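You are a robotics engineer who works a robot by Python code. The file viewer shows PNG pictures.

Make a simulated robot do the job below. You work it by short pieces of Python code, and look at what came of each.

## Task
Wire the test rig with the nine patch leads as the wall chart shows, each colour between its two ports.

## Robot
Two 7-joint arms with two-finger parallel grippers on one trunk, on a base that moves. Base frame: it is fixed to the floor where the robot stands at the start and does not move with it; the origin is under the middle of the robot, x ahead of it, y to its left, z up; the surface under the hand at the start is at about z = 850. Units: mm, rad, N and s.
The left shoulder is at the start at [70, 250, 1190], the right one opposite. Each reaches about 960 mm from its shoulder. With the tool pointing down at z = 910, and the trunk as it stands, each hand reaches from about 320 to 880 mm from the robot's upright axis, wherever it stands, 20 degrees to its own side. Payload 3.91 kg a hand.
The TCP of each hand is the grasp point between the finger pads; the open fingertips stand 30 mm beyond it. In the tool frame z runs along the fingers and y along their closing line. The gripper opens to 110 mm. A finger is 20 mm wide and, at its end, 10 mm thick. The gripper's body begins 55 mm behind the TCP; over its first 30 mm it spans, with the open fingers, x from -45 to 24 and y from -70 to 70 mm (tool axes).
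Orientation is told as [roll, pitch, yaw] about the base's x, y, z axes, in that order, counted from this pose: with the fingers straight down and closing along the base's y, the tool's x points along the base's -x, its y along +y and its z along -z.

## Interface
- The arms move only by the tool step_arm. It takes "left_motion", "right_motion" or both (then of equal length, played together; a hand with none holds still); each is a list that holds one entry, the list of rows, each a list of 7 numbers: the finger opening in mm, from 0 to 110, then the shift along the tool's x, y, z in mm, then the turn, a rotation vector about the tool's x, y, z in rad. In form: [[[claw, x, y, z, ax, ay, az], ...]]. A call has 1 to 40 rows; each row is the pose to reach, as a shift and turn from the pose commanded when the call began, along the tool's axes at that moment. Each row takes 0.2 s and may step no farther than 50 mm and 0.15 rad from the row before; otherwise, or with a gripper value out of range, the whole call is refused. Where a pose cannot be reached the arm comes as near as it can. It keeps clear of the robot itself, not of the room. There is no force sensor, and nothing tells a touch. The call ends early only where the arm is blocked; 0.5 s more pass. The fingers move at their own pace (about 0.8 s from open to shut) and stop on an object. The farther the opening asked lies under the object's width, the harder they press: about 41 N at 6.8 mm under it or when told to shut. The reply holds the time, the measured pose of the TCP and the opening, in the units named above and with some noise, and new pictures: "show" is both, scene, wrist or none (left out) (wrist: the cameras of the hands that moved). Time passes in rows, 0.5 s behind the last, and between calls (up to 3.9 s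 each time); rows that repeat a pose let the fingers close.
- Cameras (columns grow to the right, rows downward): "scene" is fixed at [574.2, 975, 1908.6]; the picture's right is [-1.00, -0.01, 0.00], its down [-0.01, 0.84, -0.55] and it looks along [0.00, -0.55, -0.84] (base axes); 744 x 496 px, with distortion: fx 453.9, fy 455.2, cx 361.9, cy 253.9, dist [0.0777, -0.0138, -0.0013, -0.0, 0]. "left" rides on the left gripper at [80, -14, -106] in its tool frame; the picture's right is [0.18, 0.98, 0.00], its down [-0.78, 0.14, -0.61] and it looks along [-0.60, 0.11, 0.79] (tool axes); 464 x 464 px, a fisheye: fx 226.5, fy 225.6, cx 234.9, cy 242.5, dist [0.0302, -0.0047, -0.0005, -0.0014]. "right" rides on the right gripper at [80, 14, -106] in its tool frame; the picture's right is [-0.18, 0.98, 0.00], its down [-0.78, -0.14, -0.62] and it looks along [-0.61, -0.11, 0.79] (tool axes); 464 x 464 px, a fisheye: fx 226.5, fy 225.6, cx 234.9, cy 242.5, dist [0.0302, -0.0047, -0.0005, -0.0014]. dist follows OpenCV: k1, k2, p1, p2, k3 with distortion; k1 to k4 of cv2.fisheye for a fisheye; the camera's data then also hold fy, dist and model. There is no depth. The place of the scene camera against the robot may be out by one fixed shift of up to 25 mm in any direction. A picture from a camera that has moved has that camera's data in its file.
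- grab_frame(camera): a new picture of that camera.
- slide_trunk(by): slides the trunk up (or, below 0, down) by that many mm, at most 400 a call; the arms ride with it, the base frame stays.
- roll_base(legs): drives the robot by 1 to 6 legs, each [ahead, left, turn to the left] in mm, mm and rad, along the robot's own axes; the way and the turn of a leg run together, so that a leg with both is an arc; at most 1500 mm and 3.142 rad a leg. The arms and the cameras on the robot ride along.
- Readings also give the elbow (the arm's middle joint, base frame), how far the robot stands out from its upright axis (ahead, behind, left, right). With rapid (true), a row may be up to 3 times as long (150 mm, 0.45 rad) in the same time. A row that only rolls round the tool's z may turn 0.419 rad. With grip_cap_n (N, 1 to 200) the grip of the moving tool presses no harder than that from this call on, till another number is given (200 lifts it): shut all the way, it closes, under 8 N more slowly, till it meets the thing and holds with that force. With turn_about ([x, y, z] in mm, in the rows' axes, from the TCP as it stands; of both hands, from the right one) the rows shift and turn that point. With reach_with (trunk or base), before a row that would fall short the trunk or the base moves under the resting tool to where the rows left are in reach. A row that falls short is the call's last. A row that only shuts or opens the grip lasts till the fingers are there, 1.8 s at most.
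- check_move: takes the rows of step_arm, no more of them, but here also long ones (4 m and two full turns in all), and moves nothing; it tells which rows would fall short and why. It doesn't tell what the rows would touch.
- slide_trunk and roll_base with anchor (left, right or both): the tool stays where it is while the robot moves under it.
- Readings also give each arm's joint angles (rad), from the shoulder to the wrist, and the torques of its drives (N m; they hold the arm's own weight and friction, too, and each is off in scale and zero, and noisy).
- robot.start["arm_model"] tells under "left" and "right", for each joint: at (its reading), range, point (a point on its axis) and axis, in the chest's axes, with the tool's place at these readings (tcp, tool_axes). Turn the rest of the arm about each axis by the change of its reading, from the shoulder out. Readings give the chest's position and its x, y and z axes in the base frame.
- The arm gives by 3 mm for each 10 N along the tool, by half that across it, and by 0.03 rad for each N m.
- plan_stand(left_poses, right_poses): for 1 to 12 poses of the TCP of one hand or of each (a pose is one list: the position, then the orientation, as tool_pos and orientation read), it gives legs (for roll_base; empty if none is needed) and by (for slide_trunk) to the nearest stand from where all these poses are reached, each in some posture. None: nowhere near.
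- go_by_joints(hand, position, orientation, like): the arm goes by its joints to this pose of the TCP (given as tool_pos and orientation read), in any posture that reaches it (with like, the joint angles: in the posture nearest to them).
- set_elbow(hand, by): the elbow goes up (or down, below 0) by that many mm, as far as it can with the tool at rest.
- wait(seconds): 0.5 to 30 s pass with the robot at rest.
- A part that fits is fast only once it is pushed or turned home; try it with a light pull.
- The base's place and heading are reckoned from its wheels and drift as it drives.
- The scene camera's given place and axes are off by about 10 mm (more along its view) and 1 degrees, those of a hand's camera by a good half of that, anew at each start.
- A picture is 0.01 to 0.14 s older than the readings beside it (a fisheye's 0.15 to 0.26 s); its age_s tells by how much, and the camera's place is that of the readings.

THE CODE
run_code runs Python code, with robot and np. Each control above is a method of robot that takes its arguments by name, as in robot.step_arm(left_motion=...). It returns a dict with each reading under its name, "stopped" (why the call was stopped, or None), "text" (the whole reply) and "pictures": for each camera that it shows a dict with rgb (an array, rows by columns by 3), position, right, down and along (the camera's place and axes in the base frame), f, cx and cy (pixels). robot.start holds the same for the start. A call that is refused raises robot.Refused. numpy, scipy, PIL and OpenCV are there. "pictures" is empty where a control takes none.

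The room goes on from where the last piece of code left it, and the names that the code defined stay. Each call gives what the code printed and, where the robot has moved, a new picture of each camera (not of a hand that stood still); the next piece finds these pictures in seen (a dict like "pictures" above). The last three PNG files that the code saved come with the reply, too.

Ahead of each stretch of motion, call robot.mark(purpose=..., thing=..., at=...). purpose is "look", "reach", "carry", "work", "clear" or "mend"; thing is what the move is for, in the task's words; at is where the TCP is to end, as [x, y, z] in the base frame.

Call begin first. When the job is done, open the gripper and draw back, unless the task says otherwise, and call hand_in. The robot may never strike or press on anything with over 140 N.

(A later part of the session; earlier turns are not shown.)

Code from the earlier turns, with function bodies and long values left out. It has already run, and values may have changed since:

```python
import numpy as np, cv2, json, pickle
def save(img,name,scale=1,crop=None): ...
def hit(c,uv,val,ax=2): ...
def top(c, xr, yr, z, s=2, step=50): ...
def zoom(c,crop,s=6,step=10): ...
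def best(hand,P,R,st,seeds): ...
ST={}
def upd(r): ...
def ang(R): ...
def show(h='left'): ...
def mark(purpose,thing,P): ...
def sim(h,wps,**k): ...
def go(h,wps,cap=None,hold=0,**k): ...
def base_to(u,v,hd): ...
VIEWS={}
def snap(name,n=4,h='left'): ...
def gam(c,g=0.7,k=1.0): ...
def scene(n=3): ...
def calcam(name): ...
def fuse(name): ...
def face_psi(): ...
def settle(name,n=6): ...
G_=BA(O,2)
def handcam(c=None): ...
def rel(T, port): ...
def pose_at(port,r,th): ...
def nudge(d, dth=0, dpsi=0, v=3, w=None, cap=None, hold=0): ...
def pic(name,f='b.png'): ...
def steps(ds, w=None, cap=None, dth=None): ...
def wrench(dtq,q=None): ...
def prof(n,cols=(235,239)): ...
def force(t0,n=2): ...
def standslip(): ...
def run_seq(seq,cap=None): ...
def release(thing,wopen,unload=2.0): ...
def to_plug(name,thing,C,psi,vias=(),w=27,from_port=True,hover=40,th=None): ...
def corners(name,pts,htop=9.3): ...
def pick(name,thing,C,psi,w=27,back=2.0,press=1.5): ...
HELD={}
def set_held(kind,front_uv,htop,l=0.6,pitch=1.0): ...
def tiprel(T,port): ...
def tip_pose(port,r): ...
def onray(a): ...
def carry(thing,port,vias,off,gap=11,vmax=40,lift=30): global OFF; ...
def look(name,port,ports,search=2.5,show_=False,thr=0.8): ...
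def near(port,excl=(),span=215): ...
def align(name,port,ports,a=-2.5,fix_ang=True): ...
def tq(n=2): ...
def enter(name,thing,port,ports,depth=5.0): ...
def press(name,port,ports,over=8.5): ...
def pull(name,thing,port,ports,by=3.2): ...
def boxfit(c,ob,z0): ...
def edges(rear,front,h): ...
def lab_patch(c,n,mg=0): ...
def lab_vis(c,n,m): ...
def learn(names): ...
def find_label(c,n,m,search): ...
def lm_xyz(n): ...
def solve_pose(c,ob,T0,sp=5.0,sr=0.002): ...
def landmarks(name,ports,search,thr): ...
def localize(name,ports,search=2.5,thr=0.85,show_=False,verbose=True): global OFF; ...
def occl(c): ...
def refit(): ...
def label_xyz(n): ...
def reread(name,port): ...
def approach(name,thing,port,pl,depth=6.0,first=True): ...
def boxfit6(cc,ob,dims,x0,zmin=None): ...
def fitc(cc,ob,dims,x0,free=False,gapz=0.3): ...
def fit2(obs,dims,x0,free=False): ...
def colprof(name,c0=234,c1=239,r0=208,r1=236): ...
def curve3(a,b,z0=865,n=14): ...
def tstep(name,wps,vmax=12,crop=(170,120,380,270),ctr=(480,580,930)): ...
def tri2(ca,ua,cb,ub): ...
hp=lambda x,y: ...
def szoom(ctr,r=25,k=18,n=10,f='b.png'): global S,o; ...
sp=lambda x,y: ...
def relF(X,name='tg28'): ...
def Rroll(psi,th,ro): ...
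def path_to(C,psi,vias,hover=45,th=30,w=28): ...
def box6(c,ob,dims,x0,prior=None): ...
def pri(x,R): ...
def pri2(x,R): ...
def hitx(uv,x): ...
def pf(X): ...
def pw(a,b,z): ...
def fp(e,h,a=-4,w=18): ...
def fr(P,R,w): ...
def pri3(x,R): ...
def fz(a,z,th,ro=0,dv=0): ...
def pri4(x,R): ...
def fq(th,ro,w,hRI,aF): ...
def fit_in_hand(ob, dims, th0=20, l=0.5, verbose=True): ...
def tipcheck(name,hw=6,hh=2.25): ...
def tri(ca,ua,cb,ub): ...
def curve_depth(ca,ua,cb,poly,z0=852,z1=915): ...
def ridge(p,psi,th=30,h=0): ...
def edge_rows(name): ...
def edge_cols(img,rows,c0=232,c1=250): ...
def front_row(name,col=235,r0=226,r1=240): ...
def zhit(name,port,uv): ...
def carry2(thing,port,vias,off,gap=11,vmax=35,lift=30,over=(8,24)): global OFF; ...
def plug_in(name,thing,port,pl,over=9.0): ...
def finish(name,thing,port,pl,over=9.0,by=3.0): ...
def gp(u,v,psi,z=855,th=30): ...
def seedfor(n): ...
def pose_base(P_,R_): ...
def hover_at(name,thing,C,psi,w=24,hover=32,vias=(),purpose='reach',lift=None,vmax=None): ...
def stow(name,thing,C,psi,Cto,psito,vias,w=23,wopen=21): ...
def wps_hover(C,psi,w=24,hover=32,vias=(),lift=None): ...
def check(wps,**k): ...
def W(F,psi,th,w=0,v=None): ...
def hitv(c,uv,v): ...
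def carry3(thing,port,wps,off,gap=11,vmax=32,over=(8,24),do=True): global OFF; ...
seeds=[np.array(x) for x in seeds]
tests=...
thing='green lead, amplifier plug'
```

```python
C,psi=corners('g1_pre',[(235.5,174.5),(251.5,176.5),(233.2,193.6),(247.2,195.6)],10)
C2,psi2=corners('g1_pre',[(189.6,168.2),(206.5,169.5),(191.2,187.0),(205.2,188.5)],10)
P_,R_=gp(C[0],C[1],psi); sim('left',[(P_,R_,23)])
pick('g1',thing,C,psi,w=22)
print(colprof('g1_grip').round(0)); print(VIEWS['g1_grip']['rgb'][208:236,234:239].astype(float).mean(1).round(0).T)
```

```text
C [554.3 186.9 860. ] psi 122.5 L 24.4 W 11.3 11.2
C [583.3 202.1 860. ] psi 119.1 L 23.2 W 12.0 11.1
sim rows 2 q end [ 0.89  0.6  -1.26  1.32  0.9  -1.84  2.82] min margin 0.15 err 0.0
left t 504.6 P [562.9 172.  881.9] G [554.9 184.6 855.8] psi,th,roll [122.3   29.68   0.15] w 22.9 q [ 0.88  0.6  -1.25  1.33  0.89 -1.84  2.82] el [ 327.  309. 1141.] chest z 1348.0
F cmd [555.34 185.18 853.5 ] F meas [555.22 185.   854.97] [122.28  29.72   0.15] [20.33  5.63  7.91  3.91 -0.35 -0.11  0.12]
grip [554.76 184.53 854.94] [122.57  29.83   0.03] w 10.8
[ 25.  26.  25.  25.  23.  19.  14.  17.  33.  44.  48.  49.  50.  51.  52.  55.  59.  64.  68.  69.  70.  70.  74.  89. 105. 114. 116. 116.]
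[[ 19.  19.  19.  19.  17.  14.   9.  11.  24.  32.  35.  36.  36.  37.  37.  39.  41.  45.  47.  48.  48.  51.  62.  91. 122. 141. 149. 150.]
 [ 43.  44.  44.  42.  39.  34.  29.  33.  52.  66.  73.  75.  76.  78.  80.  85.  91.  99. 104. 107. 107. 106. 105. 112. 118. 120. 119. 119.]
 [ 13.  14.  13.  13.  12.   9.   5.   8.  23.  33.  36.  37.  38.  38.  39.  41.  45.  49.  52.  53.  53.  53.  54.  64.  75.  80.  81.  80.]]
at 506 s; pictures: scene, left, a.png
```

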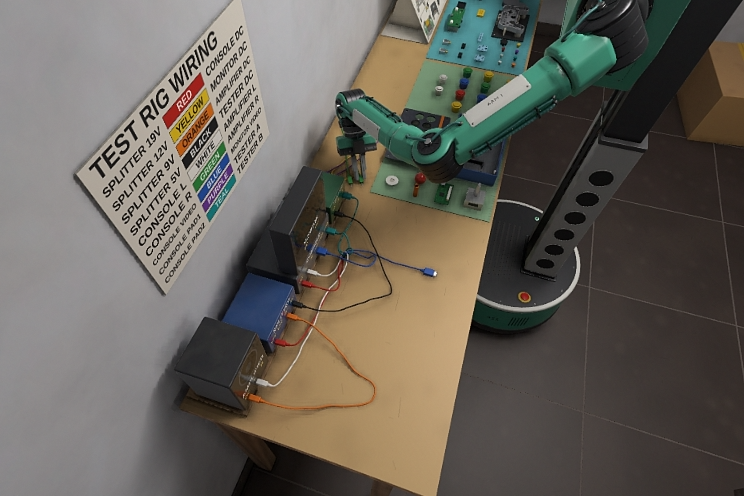

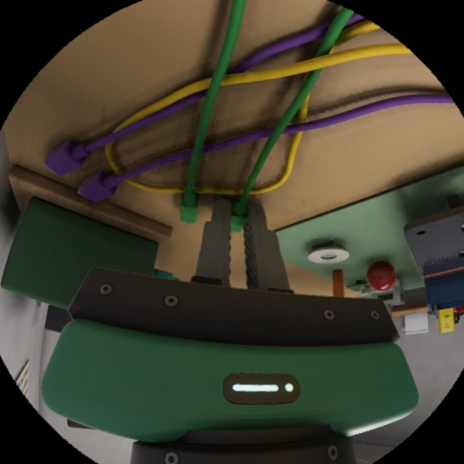

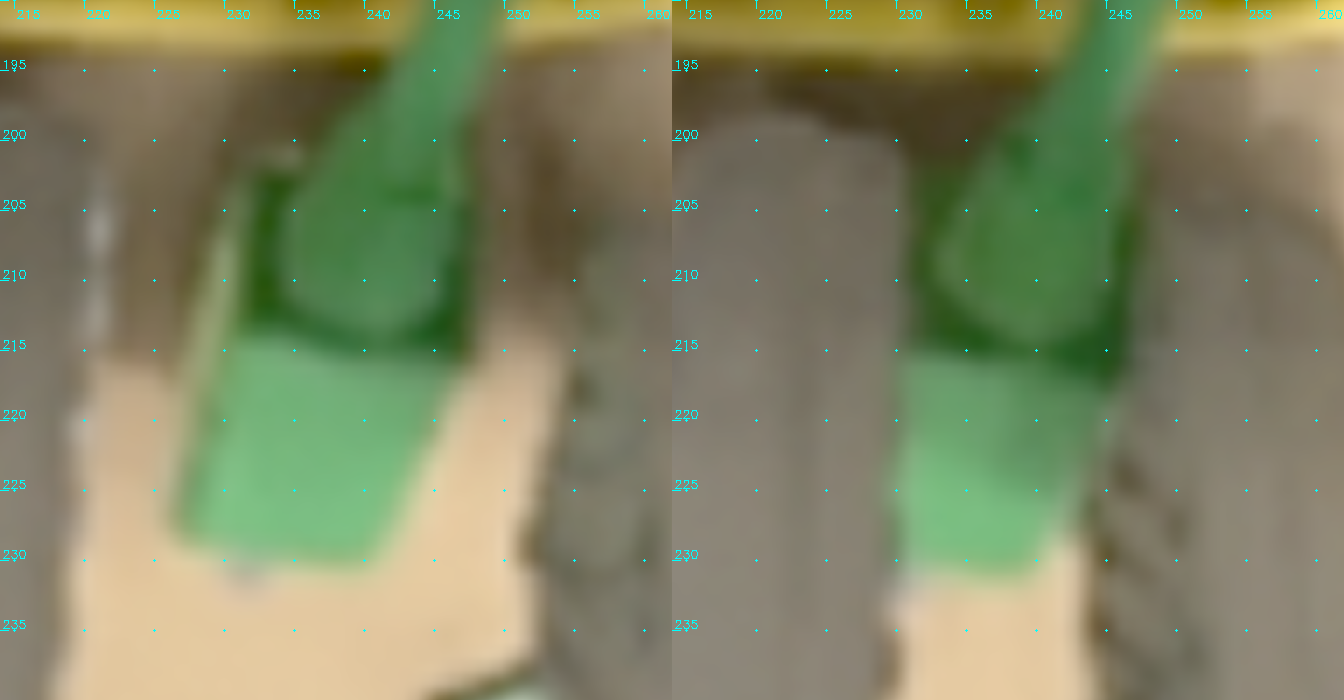

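```python
nm=[n for n in VIEWS if n.endswith('_grip')]; print(nm)
sel=[n for n in nm if n[0]=='w']
save(np.hstack([zoom(gam(VIEWS[n],0.55,1.2),(224,195,254,240),10,5) for n in sel+['g1_grip']]),'a.png')
for n in sel: print(n,VIEWS[n]['w'],colprof(n).round(0))
hc=handcam()
for p in [(236,215.9),(236,231.2)]:
    print([hit(hc,p,h)[0].round(1) for h in (4,5,6)])
```

```text
['red1_grip', 'red2_grip', 'teal1_grip', 'white1_grip', 'white2_grip', 't0_grip', 't1_grip', 'w4_grip', 'b1_grip', 'o1_grip', 'o2_grip', 'k1_grip', 'k2_grip', 'g1_grip']
white1_grip 11.0 [ 43.  42.  40.  36.  32.  40.  55.  69.  75.  77.  78.  79.  82.  83.  86.  89.  93.  96.  98.  99. 101. 103.  98.  79.  72.  72.  73.  73.]
white2_grip 10.9 [ 32.  32.  31.  28.  25.  24.  32.  48.  62.  68.  71.  74.  77.  82.  92. 106. 121. 129. 133. 136. 135. 109.  51.  23.  31.  42.  52.  62.]
w4_grip 10.7 [74. 75. 77. 77. 76. 72. 65. 51. 39. 47. 59. 67. 68. 65. 64. 63. 62. 63. 63. 65. 67. 68. 69. 70. 70. 62. 47. 31.]
[array([-4.9, -0.8,  4. ]), array([-6.7, -1. ,  5. ]), array([-8.5, -1.2,  6. ])]
[array([18.4,  3. ,  4. ]), array([16.3,  2.7,  5. ]), array([14.2,  2.5,  6. ])]
at 506 s; pictures: a.png
```

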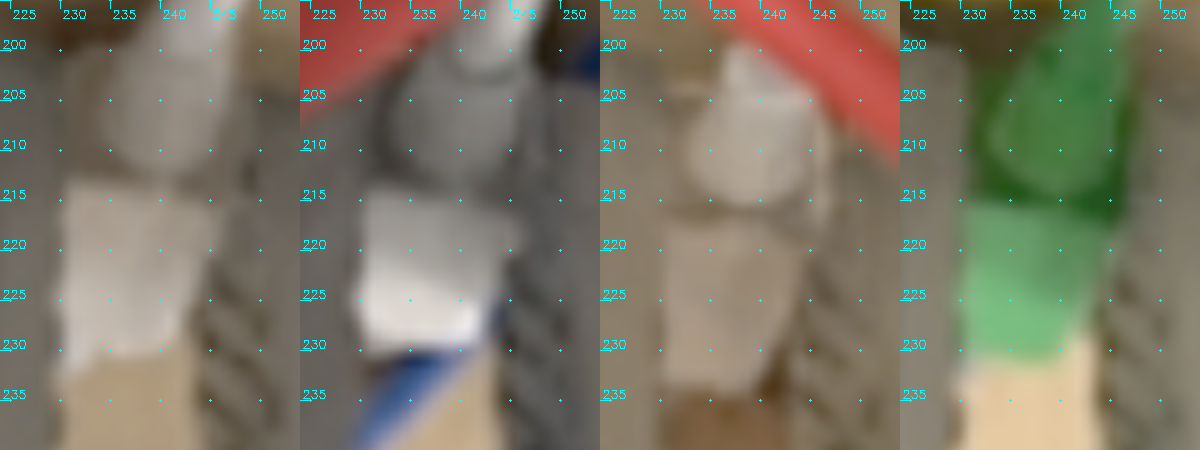

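```python
set_held('RCA',(236,231.2),3.9,pitch=3.5)
fuse('g1_grip'); s=ST['left']
wl1=[(s['P']+[0,0,22],s['R'],0,16),W((545,165,935),110,28),W((535,110,1010),92,28),W((575,60,1100),70,33)]
wl2=[W((625,50,1200),45,45),W((630,130,1310),25,55),W((630,195,1400),10,65),W((620,200,1490),3,70)]
sim('left',wl1,vmax=24); sim('left',wl1+wl2,vmax=24); check(wl1+wl2)
mark('carry',thing,tip_pose('ampR',[HELD['Lt'],0,0])[0]); go('left',wl1,vmax=24); show()
S=scene(6); save(zoom(gam(S),(300,60,420,210),7,20),'a.png')
```

```text
shoulder a 18.6 tip [31.07  0.6  -2.26] slope 0.40
sim rows 15 q end [ 1.62  0.55 -1.81  1.82  1.22 -1.82  2.49] min margin 0.07 err 0.0
sim rows 33 q end [ 1.98  1.19 -1.41  2.07  0.97 -1.25  1.  ] min margin 0.07 err 0.0
22 rows; every row is in reach
22 every row is in reach
left t 509.4 P [ 569.8   44.1 1123.9] G [ 575.4   59.3 1098.6] psi,th,roll [69.9 32.6 -0.1] w 10.8 q [ 1.61  0.55 -1.78  1.84  1.21 -1.83  2.49] el [ 410.  294. 1356.] chest z 1346.0
at 510 s; pictures: scene, left, a.png
```

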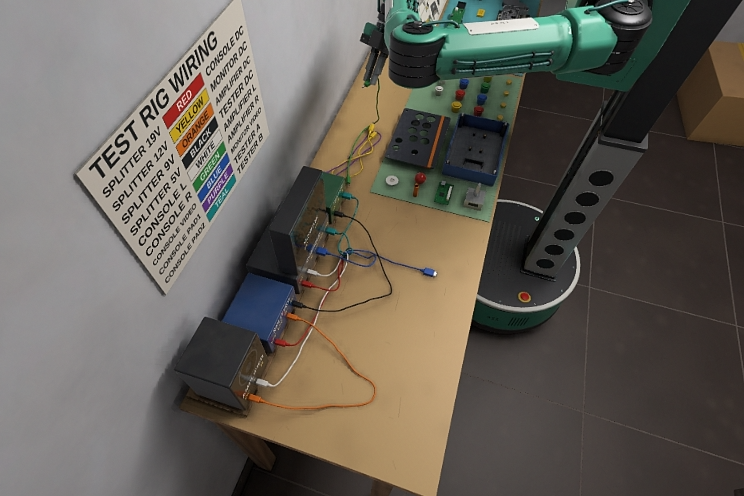

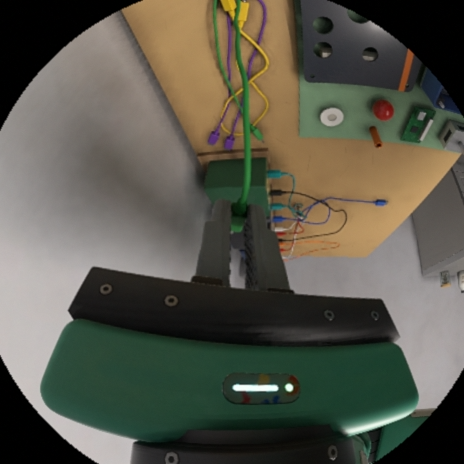

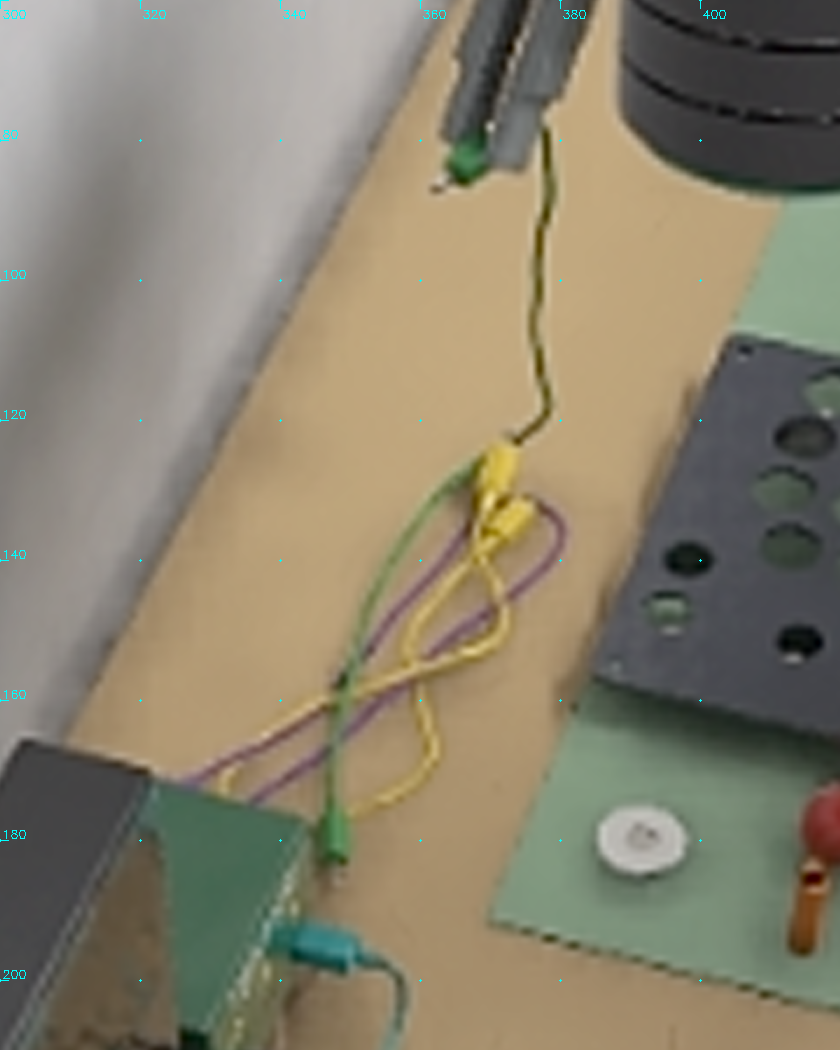

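```python
c=settle('g1_mid',6); fuse('g1_mid'); save(zoom(gam(c,0.6),(190,0,290,160),7,10),'b.png')
S=scene(10); save(zoom(gam(S),(345,105,395,165),18,5),'a.png')
```

```text
at 510 s; pictures: scene, b.png, a.png
```

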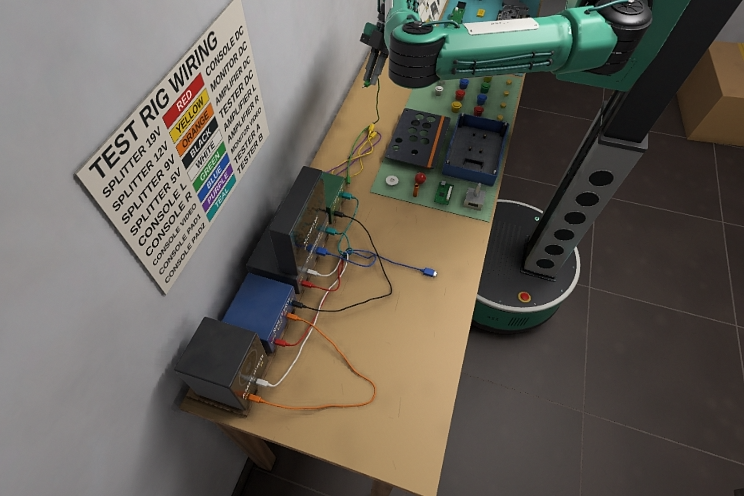

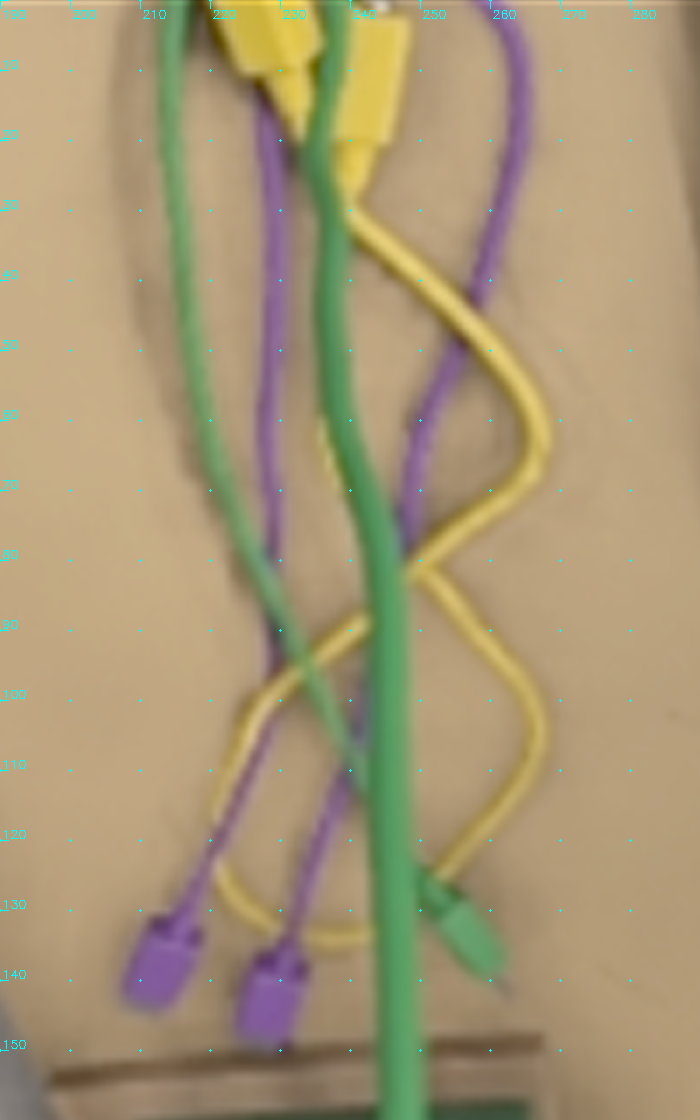

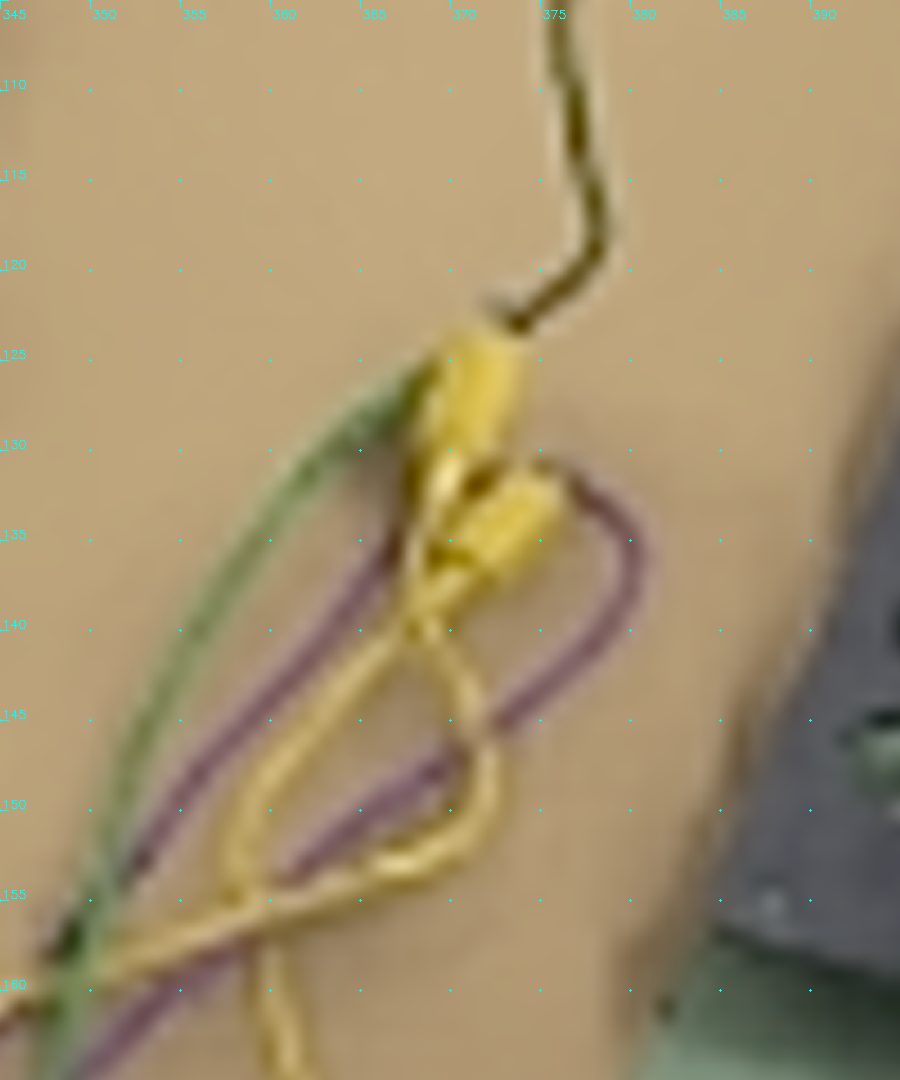

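```python
wl2=[W((625,-20,1130),58,36),W((660,-30,1170),45,42),W((665,20,1230),35,48),W((650,120,1320),22,56),W((635,195,1400),10,65),W((620,200,1490),3,70)]
sim('left',wl2,vmax=24); check(wl2)
go('left',wl2[:3],vmax=22); show()
S=scene(6); save(zoom(gam(S),(300,60,420,210),7,20),'a.png')
```

```text
sim rows 26 q end [ 1.97  1.19 -1.39  2.07  0.97 -1.25  0.99] min margin 0.20 err 0.0
16 rows; every row is in reach
16 every row is in reach
left t 513.9 P [ 645.5    8.4 1250.2] G [ 663.8   21.3 1230.2] psi,th,roll [35.02 48.19  0.27] w 10.8 q [ 1.88  0.49 -1.88  1.84  1.01 -1.66  1.95] el [ 403.  273. 1456.] chest z 1348.0
at 514 s; pictures: scene, left, a.png
```

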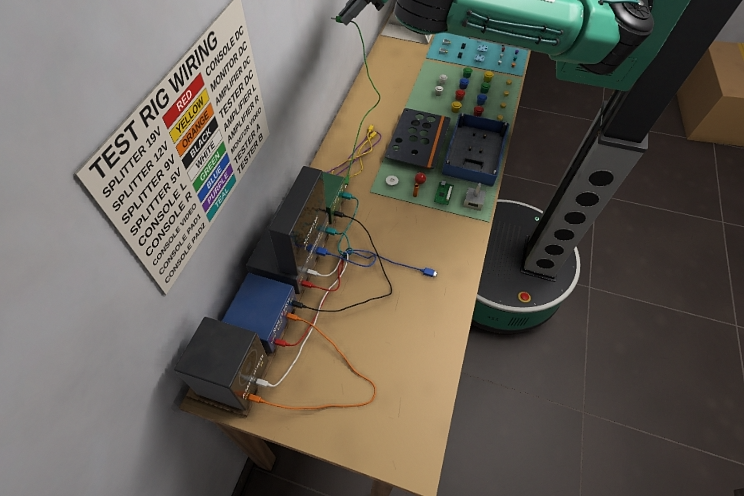

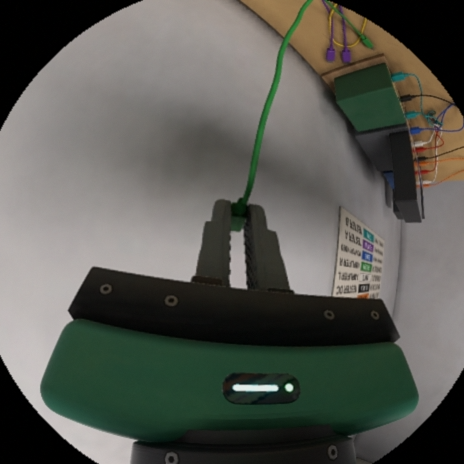

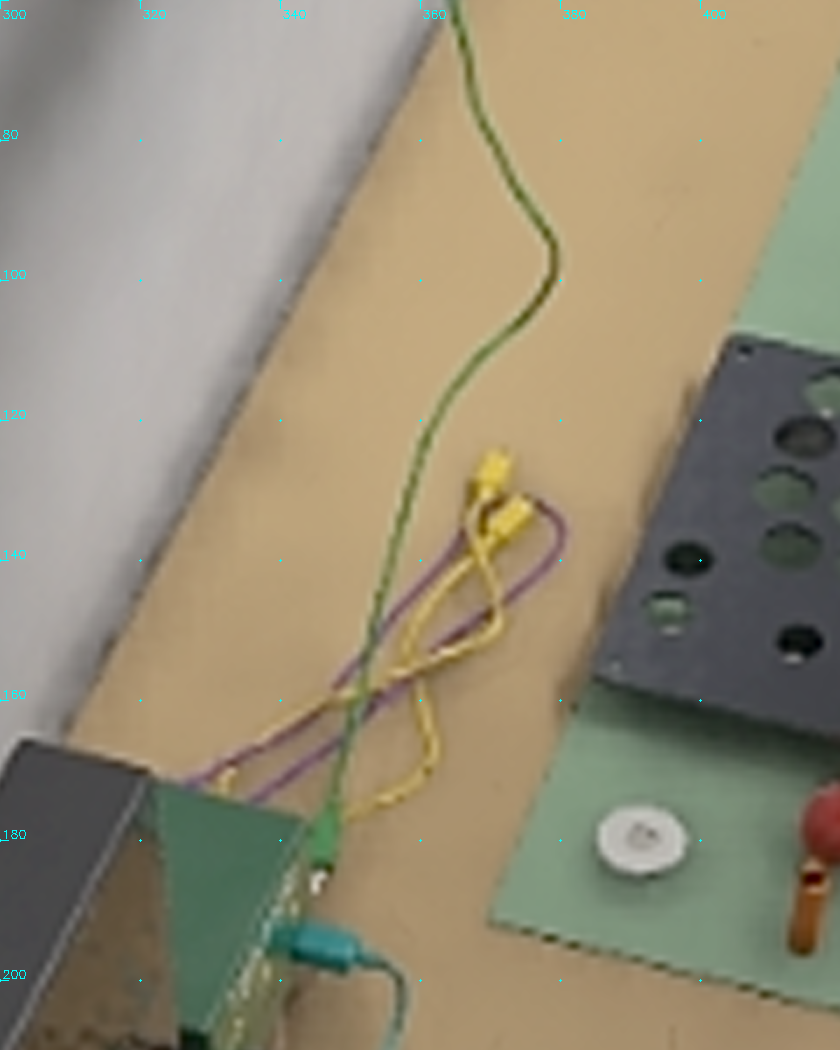

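```python
wl3=[W((650,120,1320),22,56),W((640,190,1400),10,65),W((625,200,1470),3,70,0,20),W((590,215,1500),0,70,0,20),W((520,275,1500),0,70),W((390,280,1500),0,70)]
sim('left',wl3,vmax=26); check(wl3)
go('left',wl3,vmax=26); show()
S=scene(2); save(zoom(gam(S),(300,120,480,300),5,20),'a.png'); print(base_to(-10,157,0))
```

```text
sim rows 26 q end [ 1.97  1.77 -0.98  2.4   1.51 -1.31  0.69] min margin 0.11 err 0.0
19 rows; every row is in reach
19 every row is in reach
left t 520.2 P [ 360.4  280.7 1509.4] G [ 388.6  280.9 1499.2] psi,th,roll [ 0.26 70.19  0.14] w 10.8 q [ 2.63  1.74 -1.57  2.42  1.47 -1.45  0.69] el [  37.  498. 1311.] chest z 1352.0
[3.3671238318992422, 308.20989289358727, -0.0040000000000000036]
at 521 s; pictures: scene, left, a.png
```

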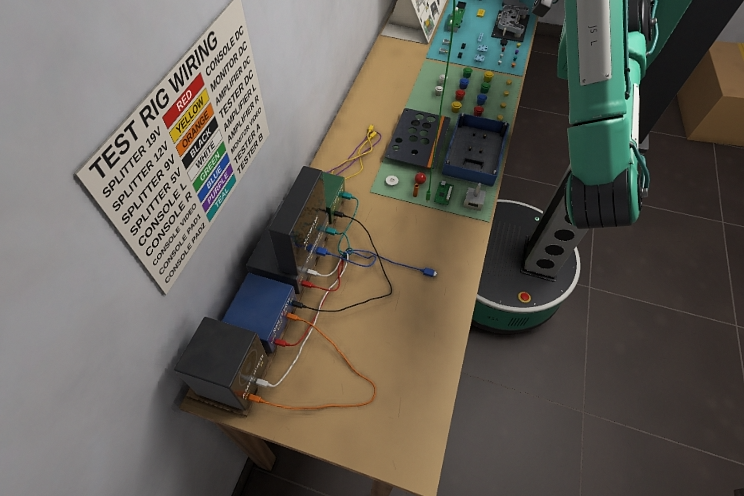

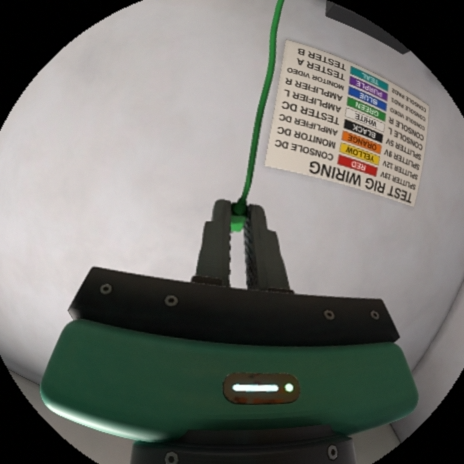

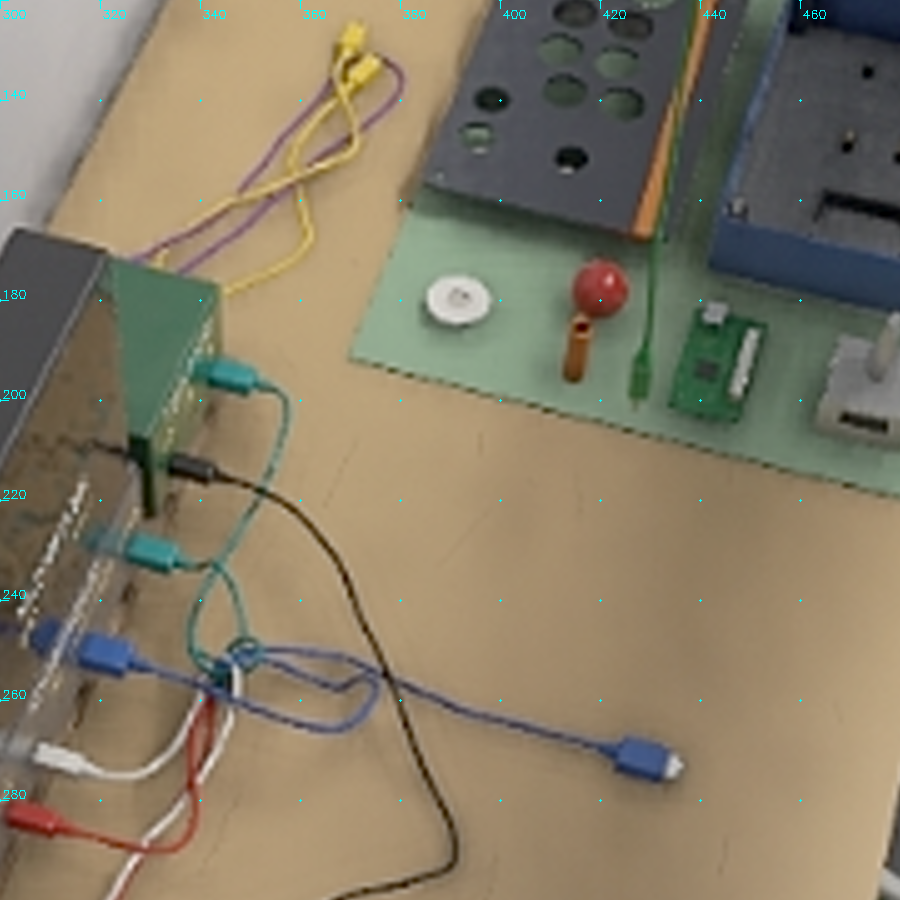

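```python
mark('carry',thing,tip_pose('ampR',[HELD['Lt'],0,0])[0])
leg=base_to(-10,157,0); r=upd(robot.roll_base(legs=[list(map(float,leg))])); print(r['text'][:300]); show(); standslip()
print(ST['base'], ST.get('chest'))
```

```text
clock: 523.3
left_tool_pos: [526.4, 461.1, 1508.8]
left_orientation: [0.004, -1.222, -0.303]
left_gripper_width: 10.8
left_joint angles: [2.63, 1.737, -1.569, 2.416, 1.466, -1.447, 0.686]
left_joint torques: [2.65, -14.23, 5.1, -4.25, -0.63, 0.9, 0.16]
left_elbow: [282.3, 767.9, 1315.5]
right_tool_p
left t 523.3 P [ 372.   592.7 1508.8] G [ 400.2  592.5 1498.5] psi,th,roll [-0.47 70.02  0.08] w 10.8 q [ 2.63  1.74 -1.57  2.42  1.47 -1.45  0.69] el [  50.  817. 1316.] chest z 1352.0
stand shift px -0.19 -0.0 ncc 0.97 w 2.6
[ 41.4   161.8    -0.305] [  -7.24163125  166.7321468  1352.1       ]
at 524 s; pictures: scene, right, left
```

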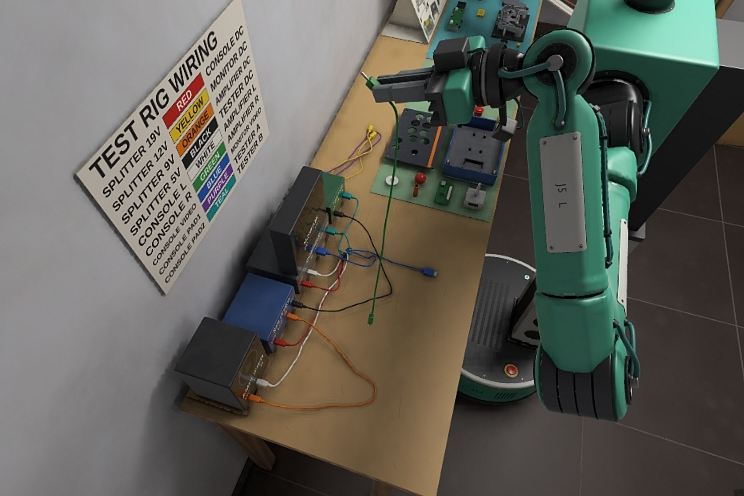

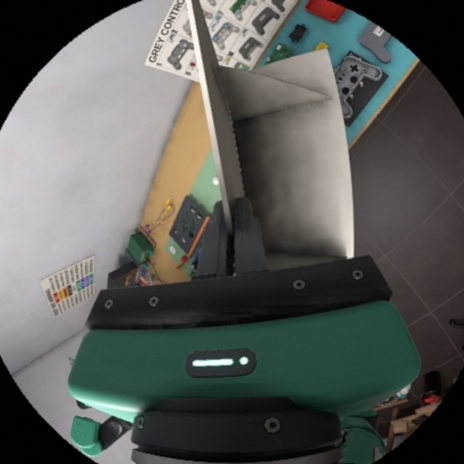

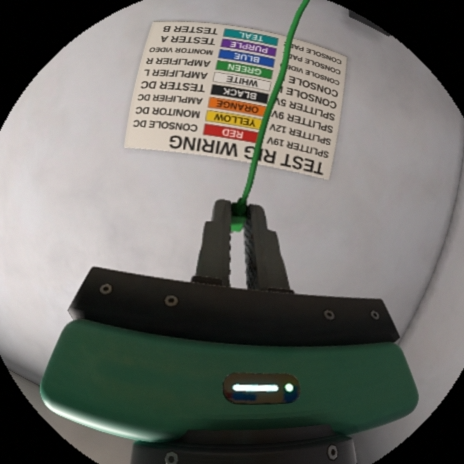

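```python
c=snap('g1_hang',4); print(colprof('g1_hang').round(0))
S=scene(1); save(zoom(gam(S),(320,240,440,360),6,20),'a.png')
wc=[W((400,590,1430),0,52,0,18),W((405,598,1385),0,46,0,18),W((430,700,1270),0,38),W((470,790,1090),0,34),W((505,820,970),0,33.5)]
carry3(thing,'ampR',wc,(4.5,5.5,0),gap=14,do=False)
```

```text
[ 11.  10.  10.  10.   8.   7.   5.   6.  17.  29.  35.  36.  36.  36.  38.  48.  63.  74.  80.  81.  81.  81.  91. 121. 151. 165. 166. 166.]
sim rows 28 q end [ 0.88  1.45 -1.57  1.46  1.5  -0.3   0.09] min margin 0.10 err 0.0
28 rows; every row is in reach
28 every row is in reach
at 529 s; pictures: scene, a.png
```

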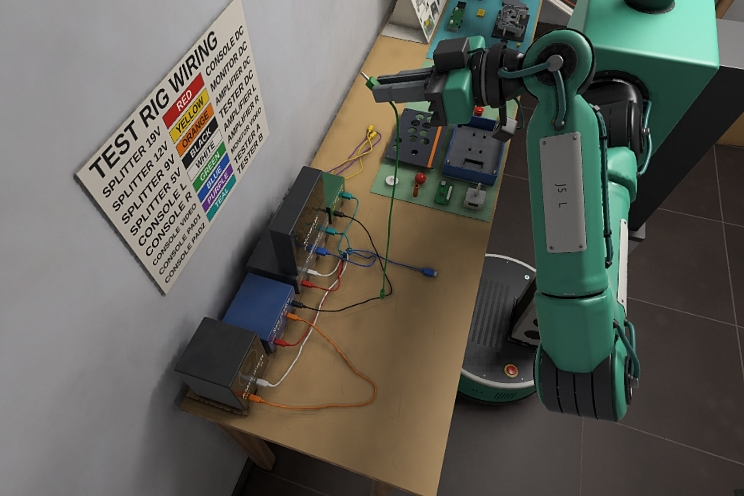

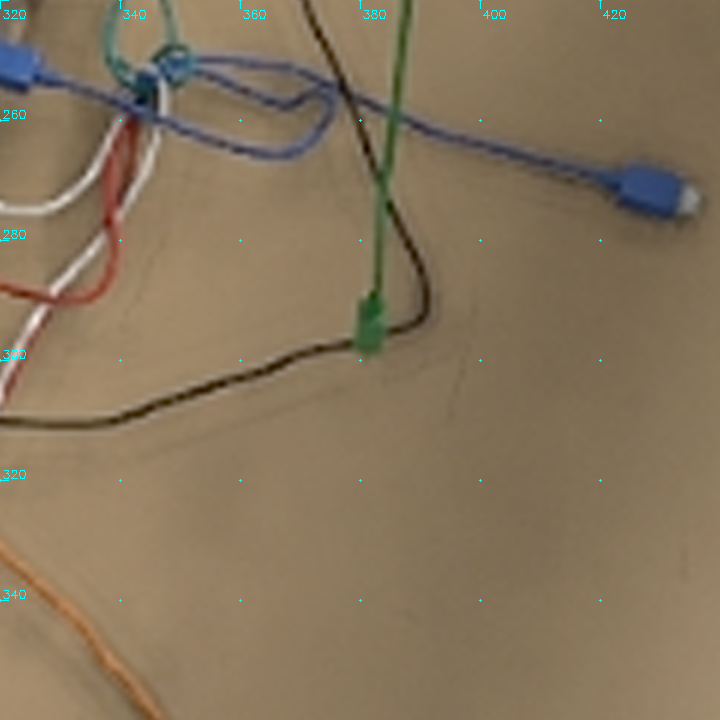

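```python
print(hitv(S,(381.5,300),592),hitv(S,(381.5,300),600),hitv(S,(381.5,300),610)); print(hit(S,[(391,292),(380,296),(360,303),(340,310)],852).round(0))
print(hit(S,[(371,326)],930).round(0))
```

```text
[363.55472703 592.         917.34557304] [362.11153238 600.         932.74741307] [360.30753906 610.         951.99971312]
[[353. 528. 852.]
 [377. 548. 852.]
 [420. 584. 852.]
 [461. 619. 852.]]
[[366. 670. 930.]]
at 529 s; pictures: none, as the robot has not moved
```

```python
carry3(thing,'ampR',wc,(4.5,5.5,0),gap=14)
pl=near('ampR'); print(pl)
r=look('g1_a','ampR',pl,8,True); pic('g1_a')
```

```text
sim rows 28 q end [ 0.88  1.45 -1.57  1.46  1.5  -0.3   0.09] min margin 0.10 err 0.0
left t 535.1 P [514.7 819.9 915.8] G [531.2 820.  890.7] psi,th,roll [ 0.28 33.35 -0.1 ] w 10.8 q [ 1.44  1.44 -2.2   1.48  1.53 -0.23  0.14] el [ 141.  810. 1334.] chest z 1352.0
['12V']
g1_a n 7 median 0.03 max 0.10 [] OFF [3.7 6.7 0.1] drot [-0.0011 -0.      0.0015]
  tip [-13.45  -0.26   5.85] off ray [-0.26  0.41] ang [-0.11 33.49 -0.17] w 10.8
at 536 s; pictures: scene, left, ports.png, b.png
```

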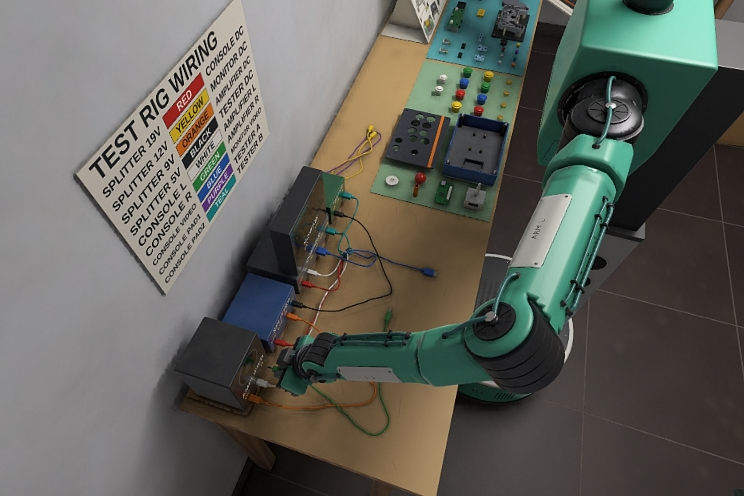

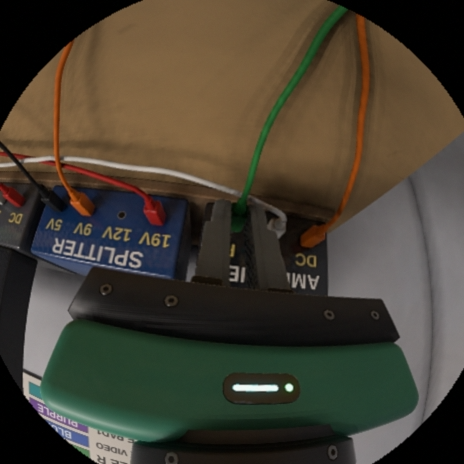

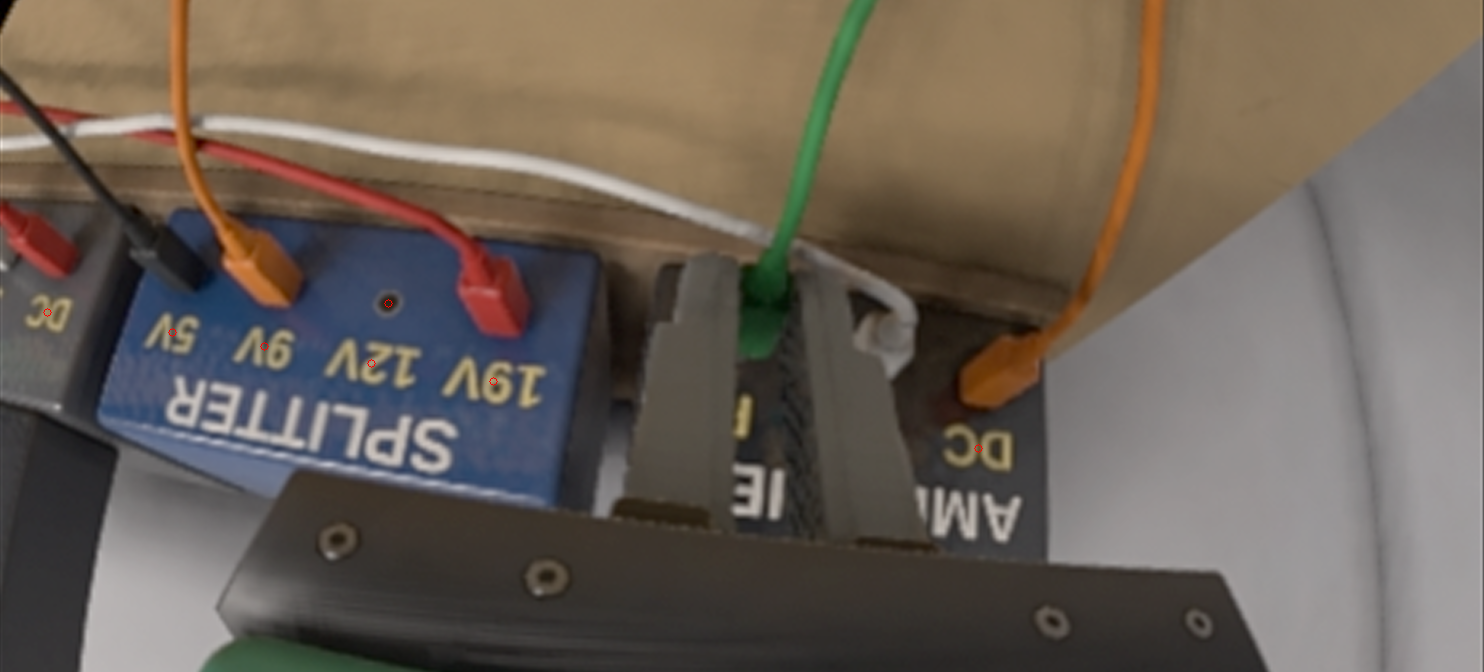

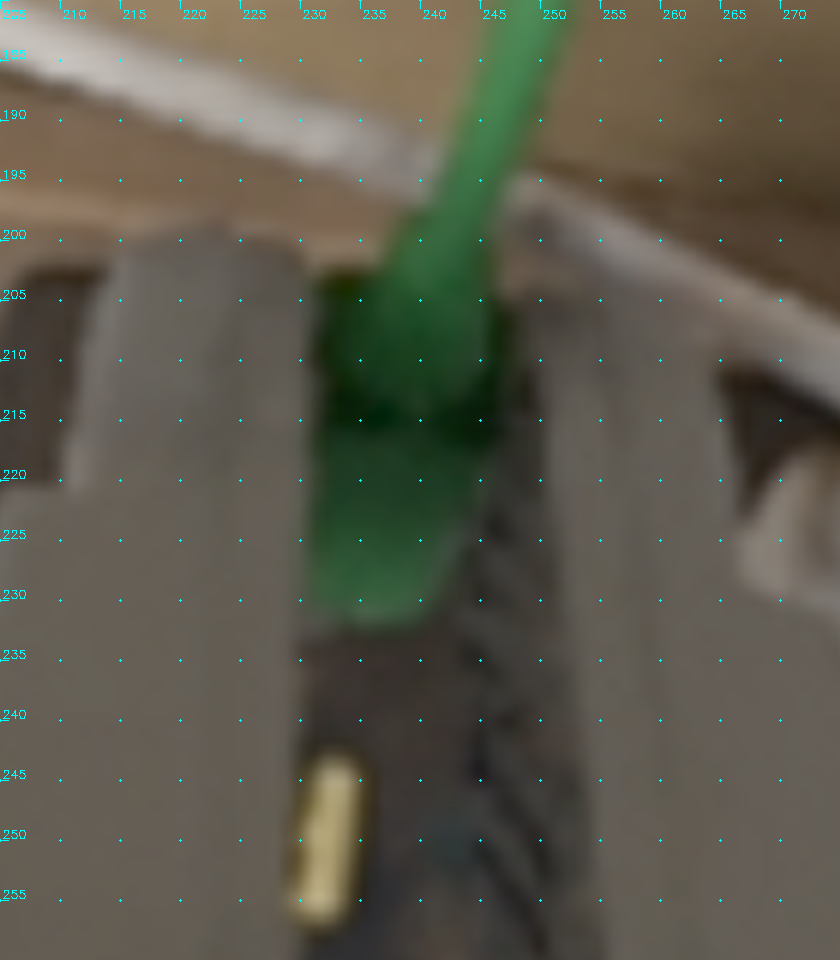

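```python
for n in ['g1_grip','g1_hang','g1_a']:
    a=VIEWS[n]['rgb'][208:238,235:239].astype(float).mean(1); print(n,(a[:,1]-a[:,0]).round(0)); print(a[:,1].round(0))
```

```text
g1_grip [ 26.  26.  26.  25.  23.  21.  21.  22.  27.  34.  37.  39.  40.  40.  41.  44.  49.  53.  56.  58.  59.  56.  44.  22.  -3. -21. -29. -31. -31. -30.]
[ 43.  44.  44.  44.  42.  36.  30.  32.  50.  65.  72.  74.  75.  76.  78.  82.  89.  97. 104. 107. 107. 106. 105. 111. 119. 121. 120. 120. 120. 121.]
g1_hang [17. 17. 16. 16. 15. 13. 12. 14. 17. 21. 25. 26. 27. 29. 34. 44. 57. 68. 75. 79. 79. 74. 60. 38. 16.  2. -4. -4. -5. -4.]
[ 22.  21.  20.  20.  19.  16.  13.  15.  28.  43.  51.  53.  54.  55.  60.  77.  99. 116. 126. 130. 130. 127. 127. 142. 160. 168. 166. 164. 164. 164.]
g1_a [19. 18. 17. 15. 14. 11. 10. 10. 10. 12. 14. 14. 16. 16. 16. 18. 20. 22. 24. 26. 28. 28. 26. 19.  9.  1. -3. -4. -4. -3.]
[24. 23. 22. 20. 18. 14. 11. 10. 14. 19. 22. 22. 23. 24. 25. 27. 30. 33. 37. 40. 44. 47. 49. 46. 30. 18. 16. 17. 16. 18.]
at 536 s; pictures: none, as the robot has not moved
```

```python
plug_in('g1',thing,'ampR',pl)
```

```text
g1_b n 6 median 0.07 max 0.12 [] OFF [ 4.8  7.1 -1.6] drot [-0.0022  0.      0.0012]
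  tip [-1.99  0.82  0.86] off ray [0.82 0.05] ang [-0.17 33.4  -0.15] w 10.8
g1_b0 n 6 median 0.06 max 0.13 [] OFF [ 4.7  7.1 -1.7] drot [-0.0022  0.      0.001 ]
  tip [-2.03  0.6   0.95] off ray [0.6  0.12] ang [-0.08 33.48 -0.15] w 10.8
g1_c n 6 median 0.03 max 0.14 [] OFF [ 3.5  7.3 -0.5] drot [-0.0001 -0.      0.0001]
  tip [ 4.48  0.23 -0.46] off ray [0.23 1.35] ang [-0.07 33.33 -0.11] w 10.8
  force [1.9 0.4 0.2]
g1_d n 6 median 0.05 max 0.15 [] OFF [ 5.   7.2 -0.9] drot [-0.001  -0.0001  0.0014]
  tip [11.44  0.21 -0.47] off ray [0.21 4.16] ang [-0.14 32.31 -0.18] w 10.8
  expected home 13.6 force [19.5  3.4 -3.6]
depth not as expected, stop
False {'ampDC', '9V', 'conL', '19V', 'tDC', 'PAD2', 'conV', 'tB', 'ampL', '5V', 'conDC'}
at 542 s; pictures: scene, right, left, b.png
```

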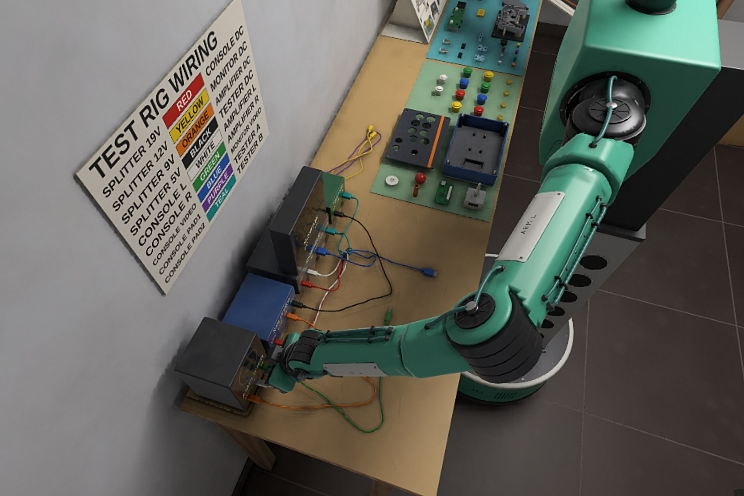

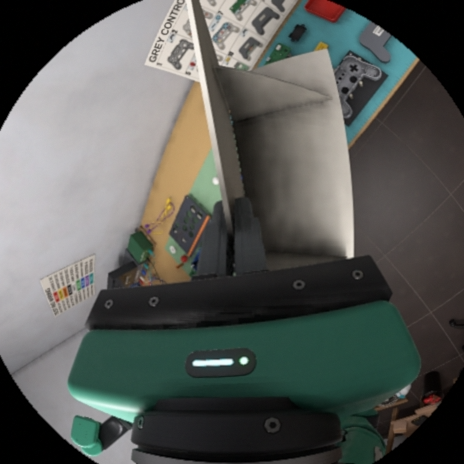

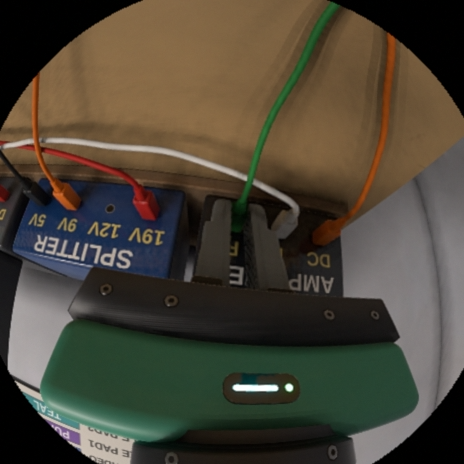

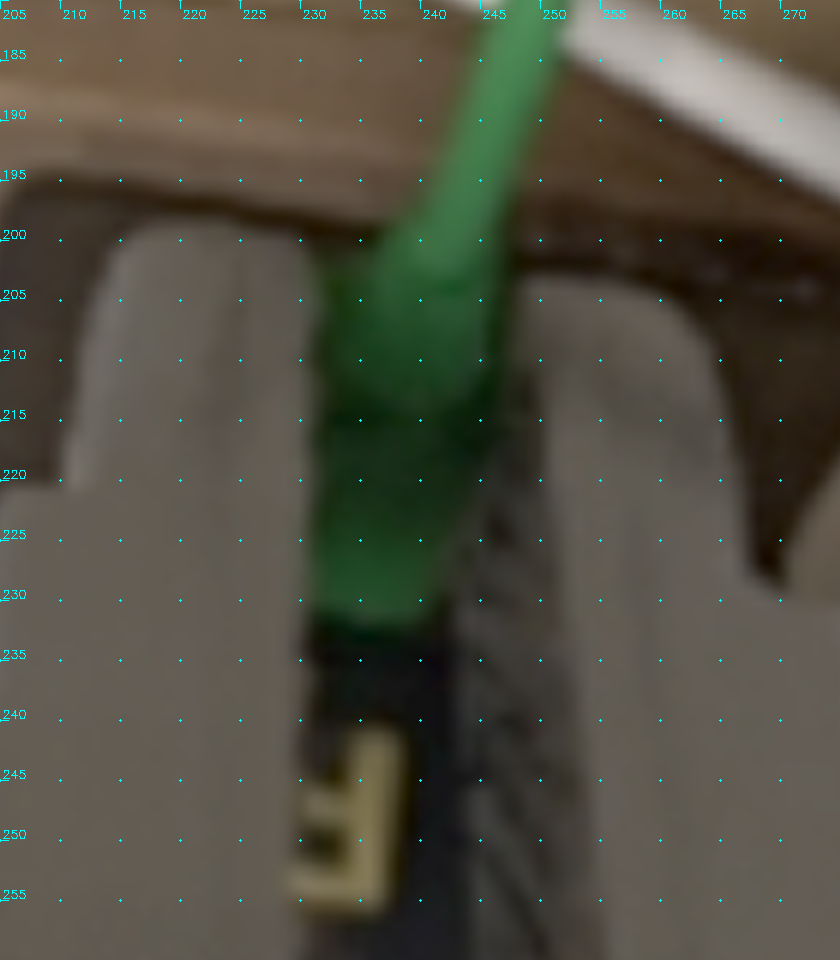

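```python
print([n for n in VIEWS if n[0]=='w'])
a=VIEWS['g1_d']['rgb'][208:238,235:239].astype(float).mean(1); print((a[:,1]-a[:,0]).round(0))
print(zhit('g1_d','ampR',(235,231.6)),zhit('g1_d','ampR',(235,231.2)))
sel=[n for n in VIEWS if n[0]=='w' and n[-2:] in('_d','_e')]
save(np.hstack([zoom(gam(VIEWS[n],0.55,1.2),(224,195,254,260),10,5) for n in sel+['g1_d']]),'a.png')
for n in sel:
    print(n,colprof(n,r0=222,r1=240).round(0))
```

```text
['white1_pre', 'white1_down', 'white1_grip', 'white1_a', 'white1_b', 'white1_b0', 'white1_c', 'white1_d', 'white1_e', 'white1_open', 'white2_pre', 'white2_pre2', 'white2_down', 'white2_grip', 'white2_a', 'white2_b', 'white2_c', 'white2_d', 'white2_e', 'w3_pre', 'w3_pinch', 'w3_tow', 'w4_pre', 'w4_down', 'w4_grip', 'w4_a', 'w4_a2', 'w4_b', 'w4_c', 'w4_d', 'w4_e', 'w4_f', 'w4_g', 'weave1', 'weave2']
[20. 20. 18. 16. 14. 12. 10.  9.  9.  9.  9. 10. 10. 10. 11. 13. 14. 16. 19. 21. 22. 23. 22. 17. 10.  5.  2.  1.  1.  1.]
[0.   2.08 5.07] [0.   2.05 4.75]
white1_d [28. 30. 34. 37. 38. 39. 41. 37. 25.  9.  4.  5.  6.  6.  6.  5.  6. 15.]
white1_e [33. 35. 38. 41. 43. 44. 45. 41. 28. 10.  5.  6.  6.  6.  7.  5.  5. 14.]
white2_d [41. 44. 49. 53. 54. 56. 54. 44. 23. 18. 18. 19. 19. 19. 19. 19. 28. 42.]
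white2_e [40. 43. 47. 52. 54. 55. 53. 43. 24. 20. 20. 20. 20. 21. 20. 19. 23. 35.]
w4_d [40. 42. 45. 49. 53. 58. 62. 66. 68. 71. 72. 60. 38. 20. 18. 20. 21. 21.]
w4_e [42. 44. 47. 51. 56. 60. 65. 69. 72. 75. 76. 63. 41. 22. 19. 21. 22. 23.]
at 542 s; pictures: none, as the robot has not moved
```

```python
for n,row in [('white1_d',230.1),('white2_d',229.5),('w4_d',233.8)]:
    T=G_['T'][n]; port='ampL' if T[0][1]>700 else 'conL'; print(n,port,zhit(n,port,(235,row)), ang(T[1]))
print(len(sel))
save(np.hstack([np.array(zoom(gam(VIEWS[n],0.55,1.2),(224,195,254,260),10,5)) for n in ['white1_d','white2_d','w4_d','g1_d']]),'a.png')
```

```text
white1_d ampL [0.   1.58 5.46] [ 0.27 30.26 -0.08]
white2_d conL [0.   1.41 5.58] [ 0.63 33.41  0.28]
w4_d conL [0.   2.54 4.96] [ 0.69 29.78 -0.11]
6
at 542 s; pictures: a.png
```

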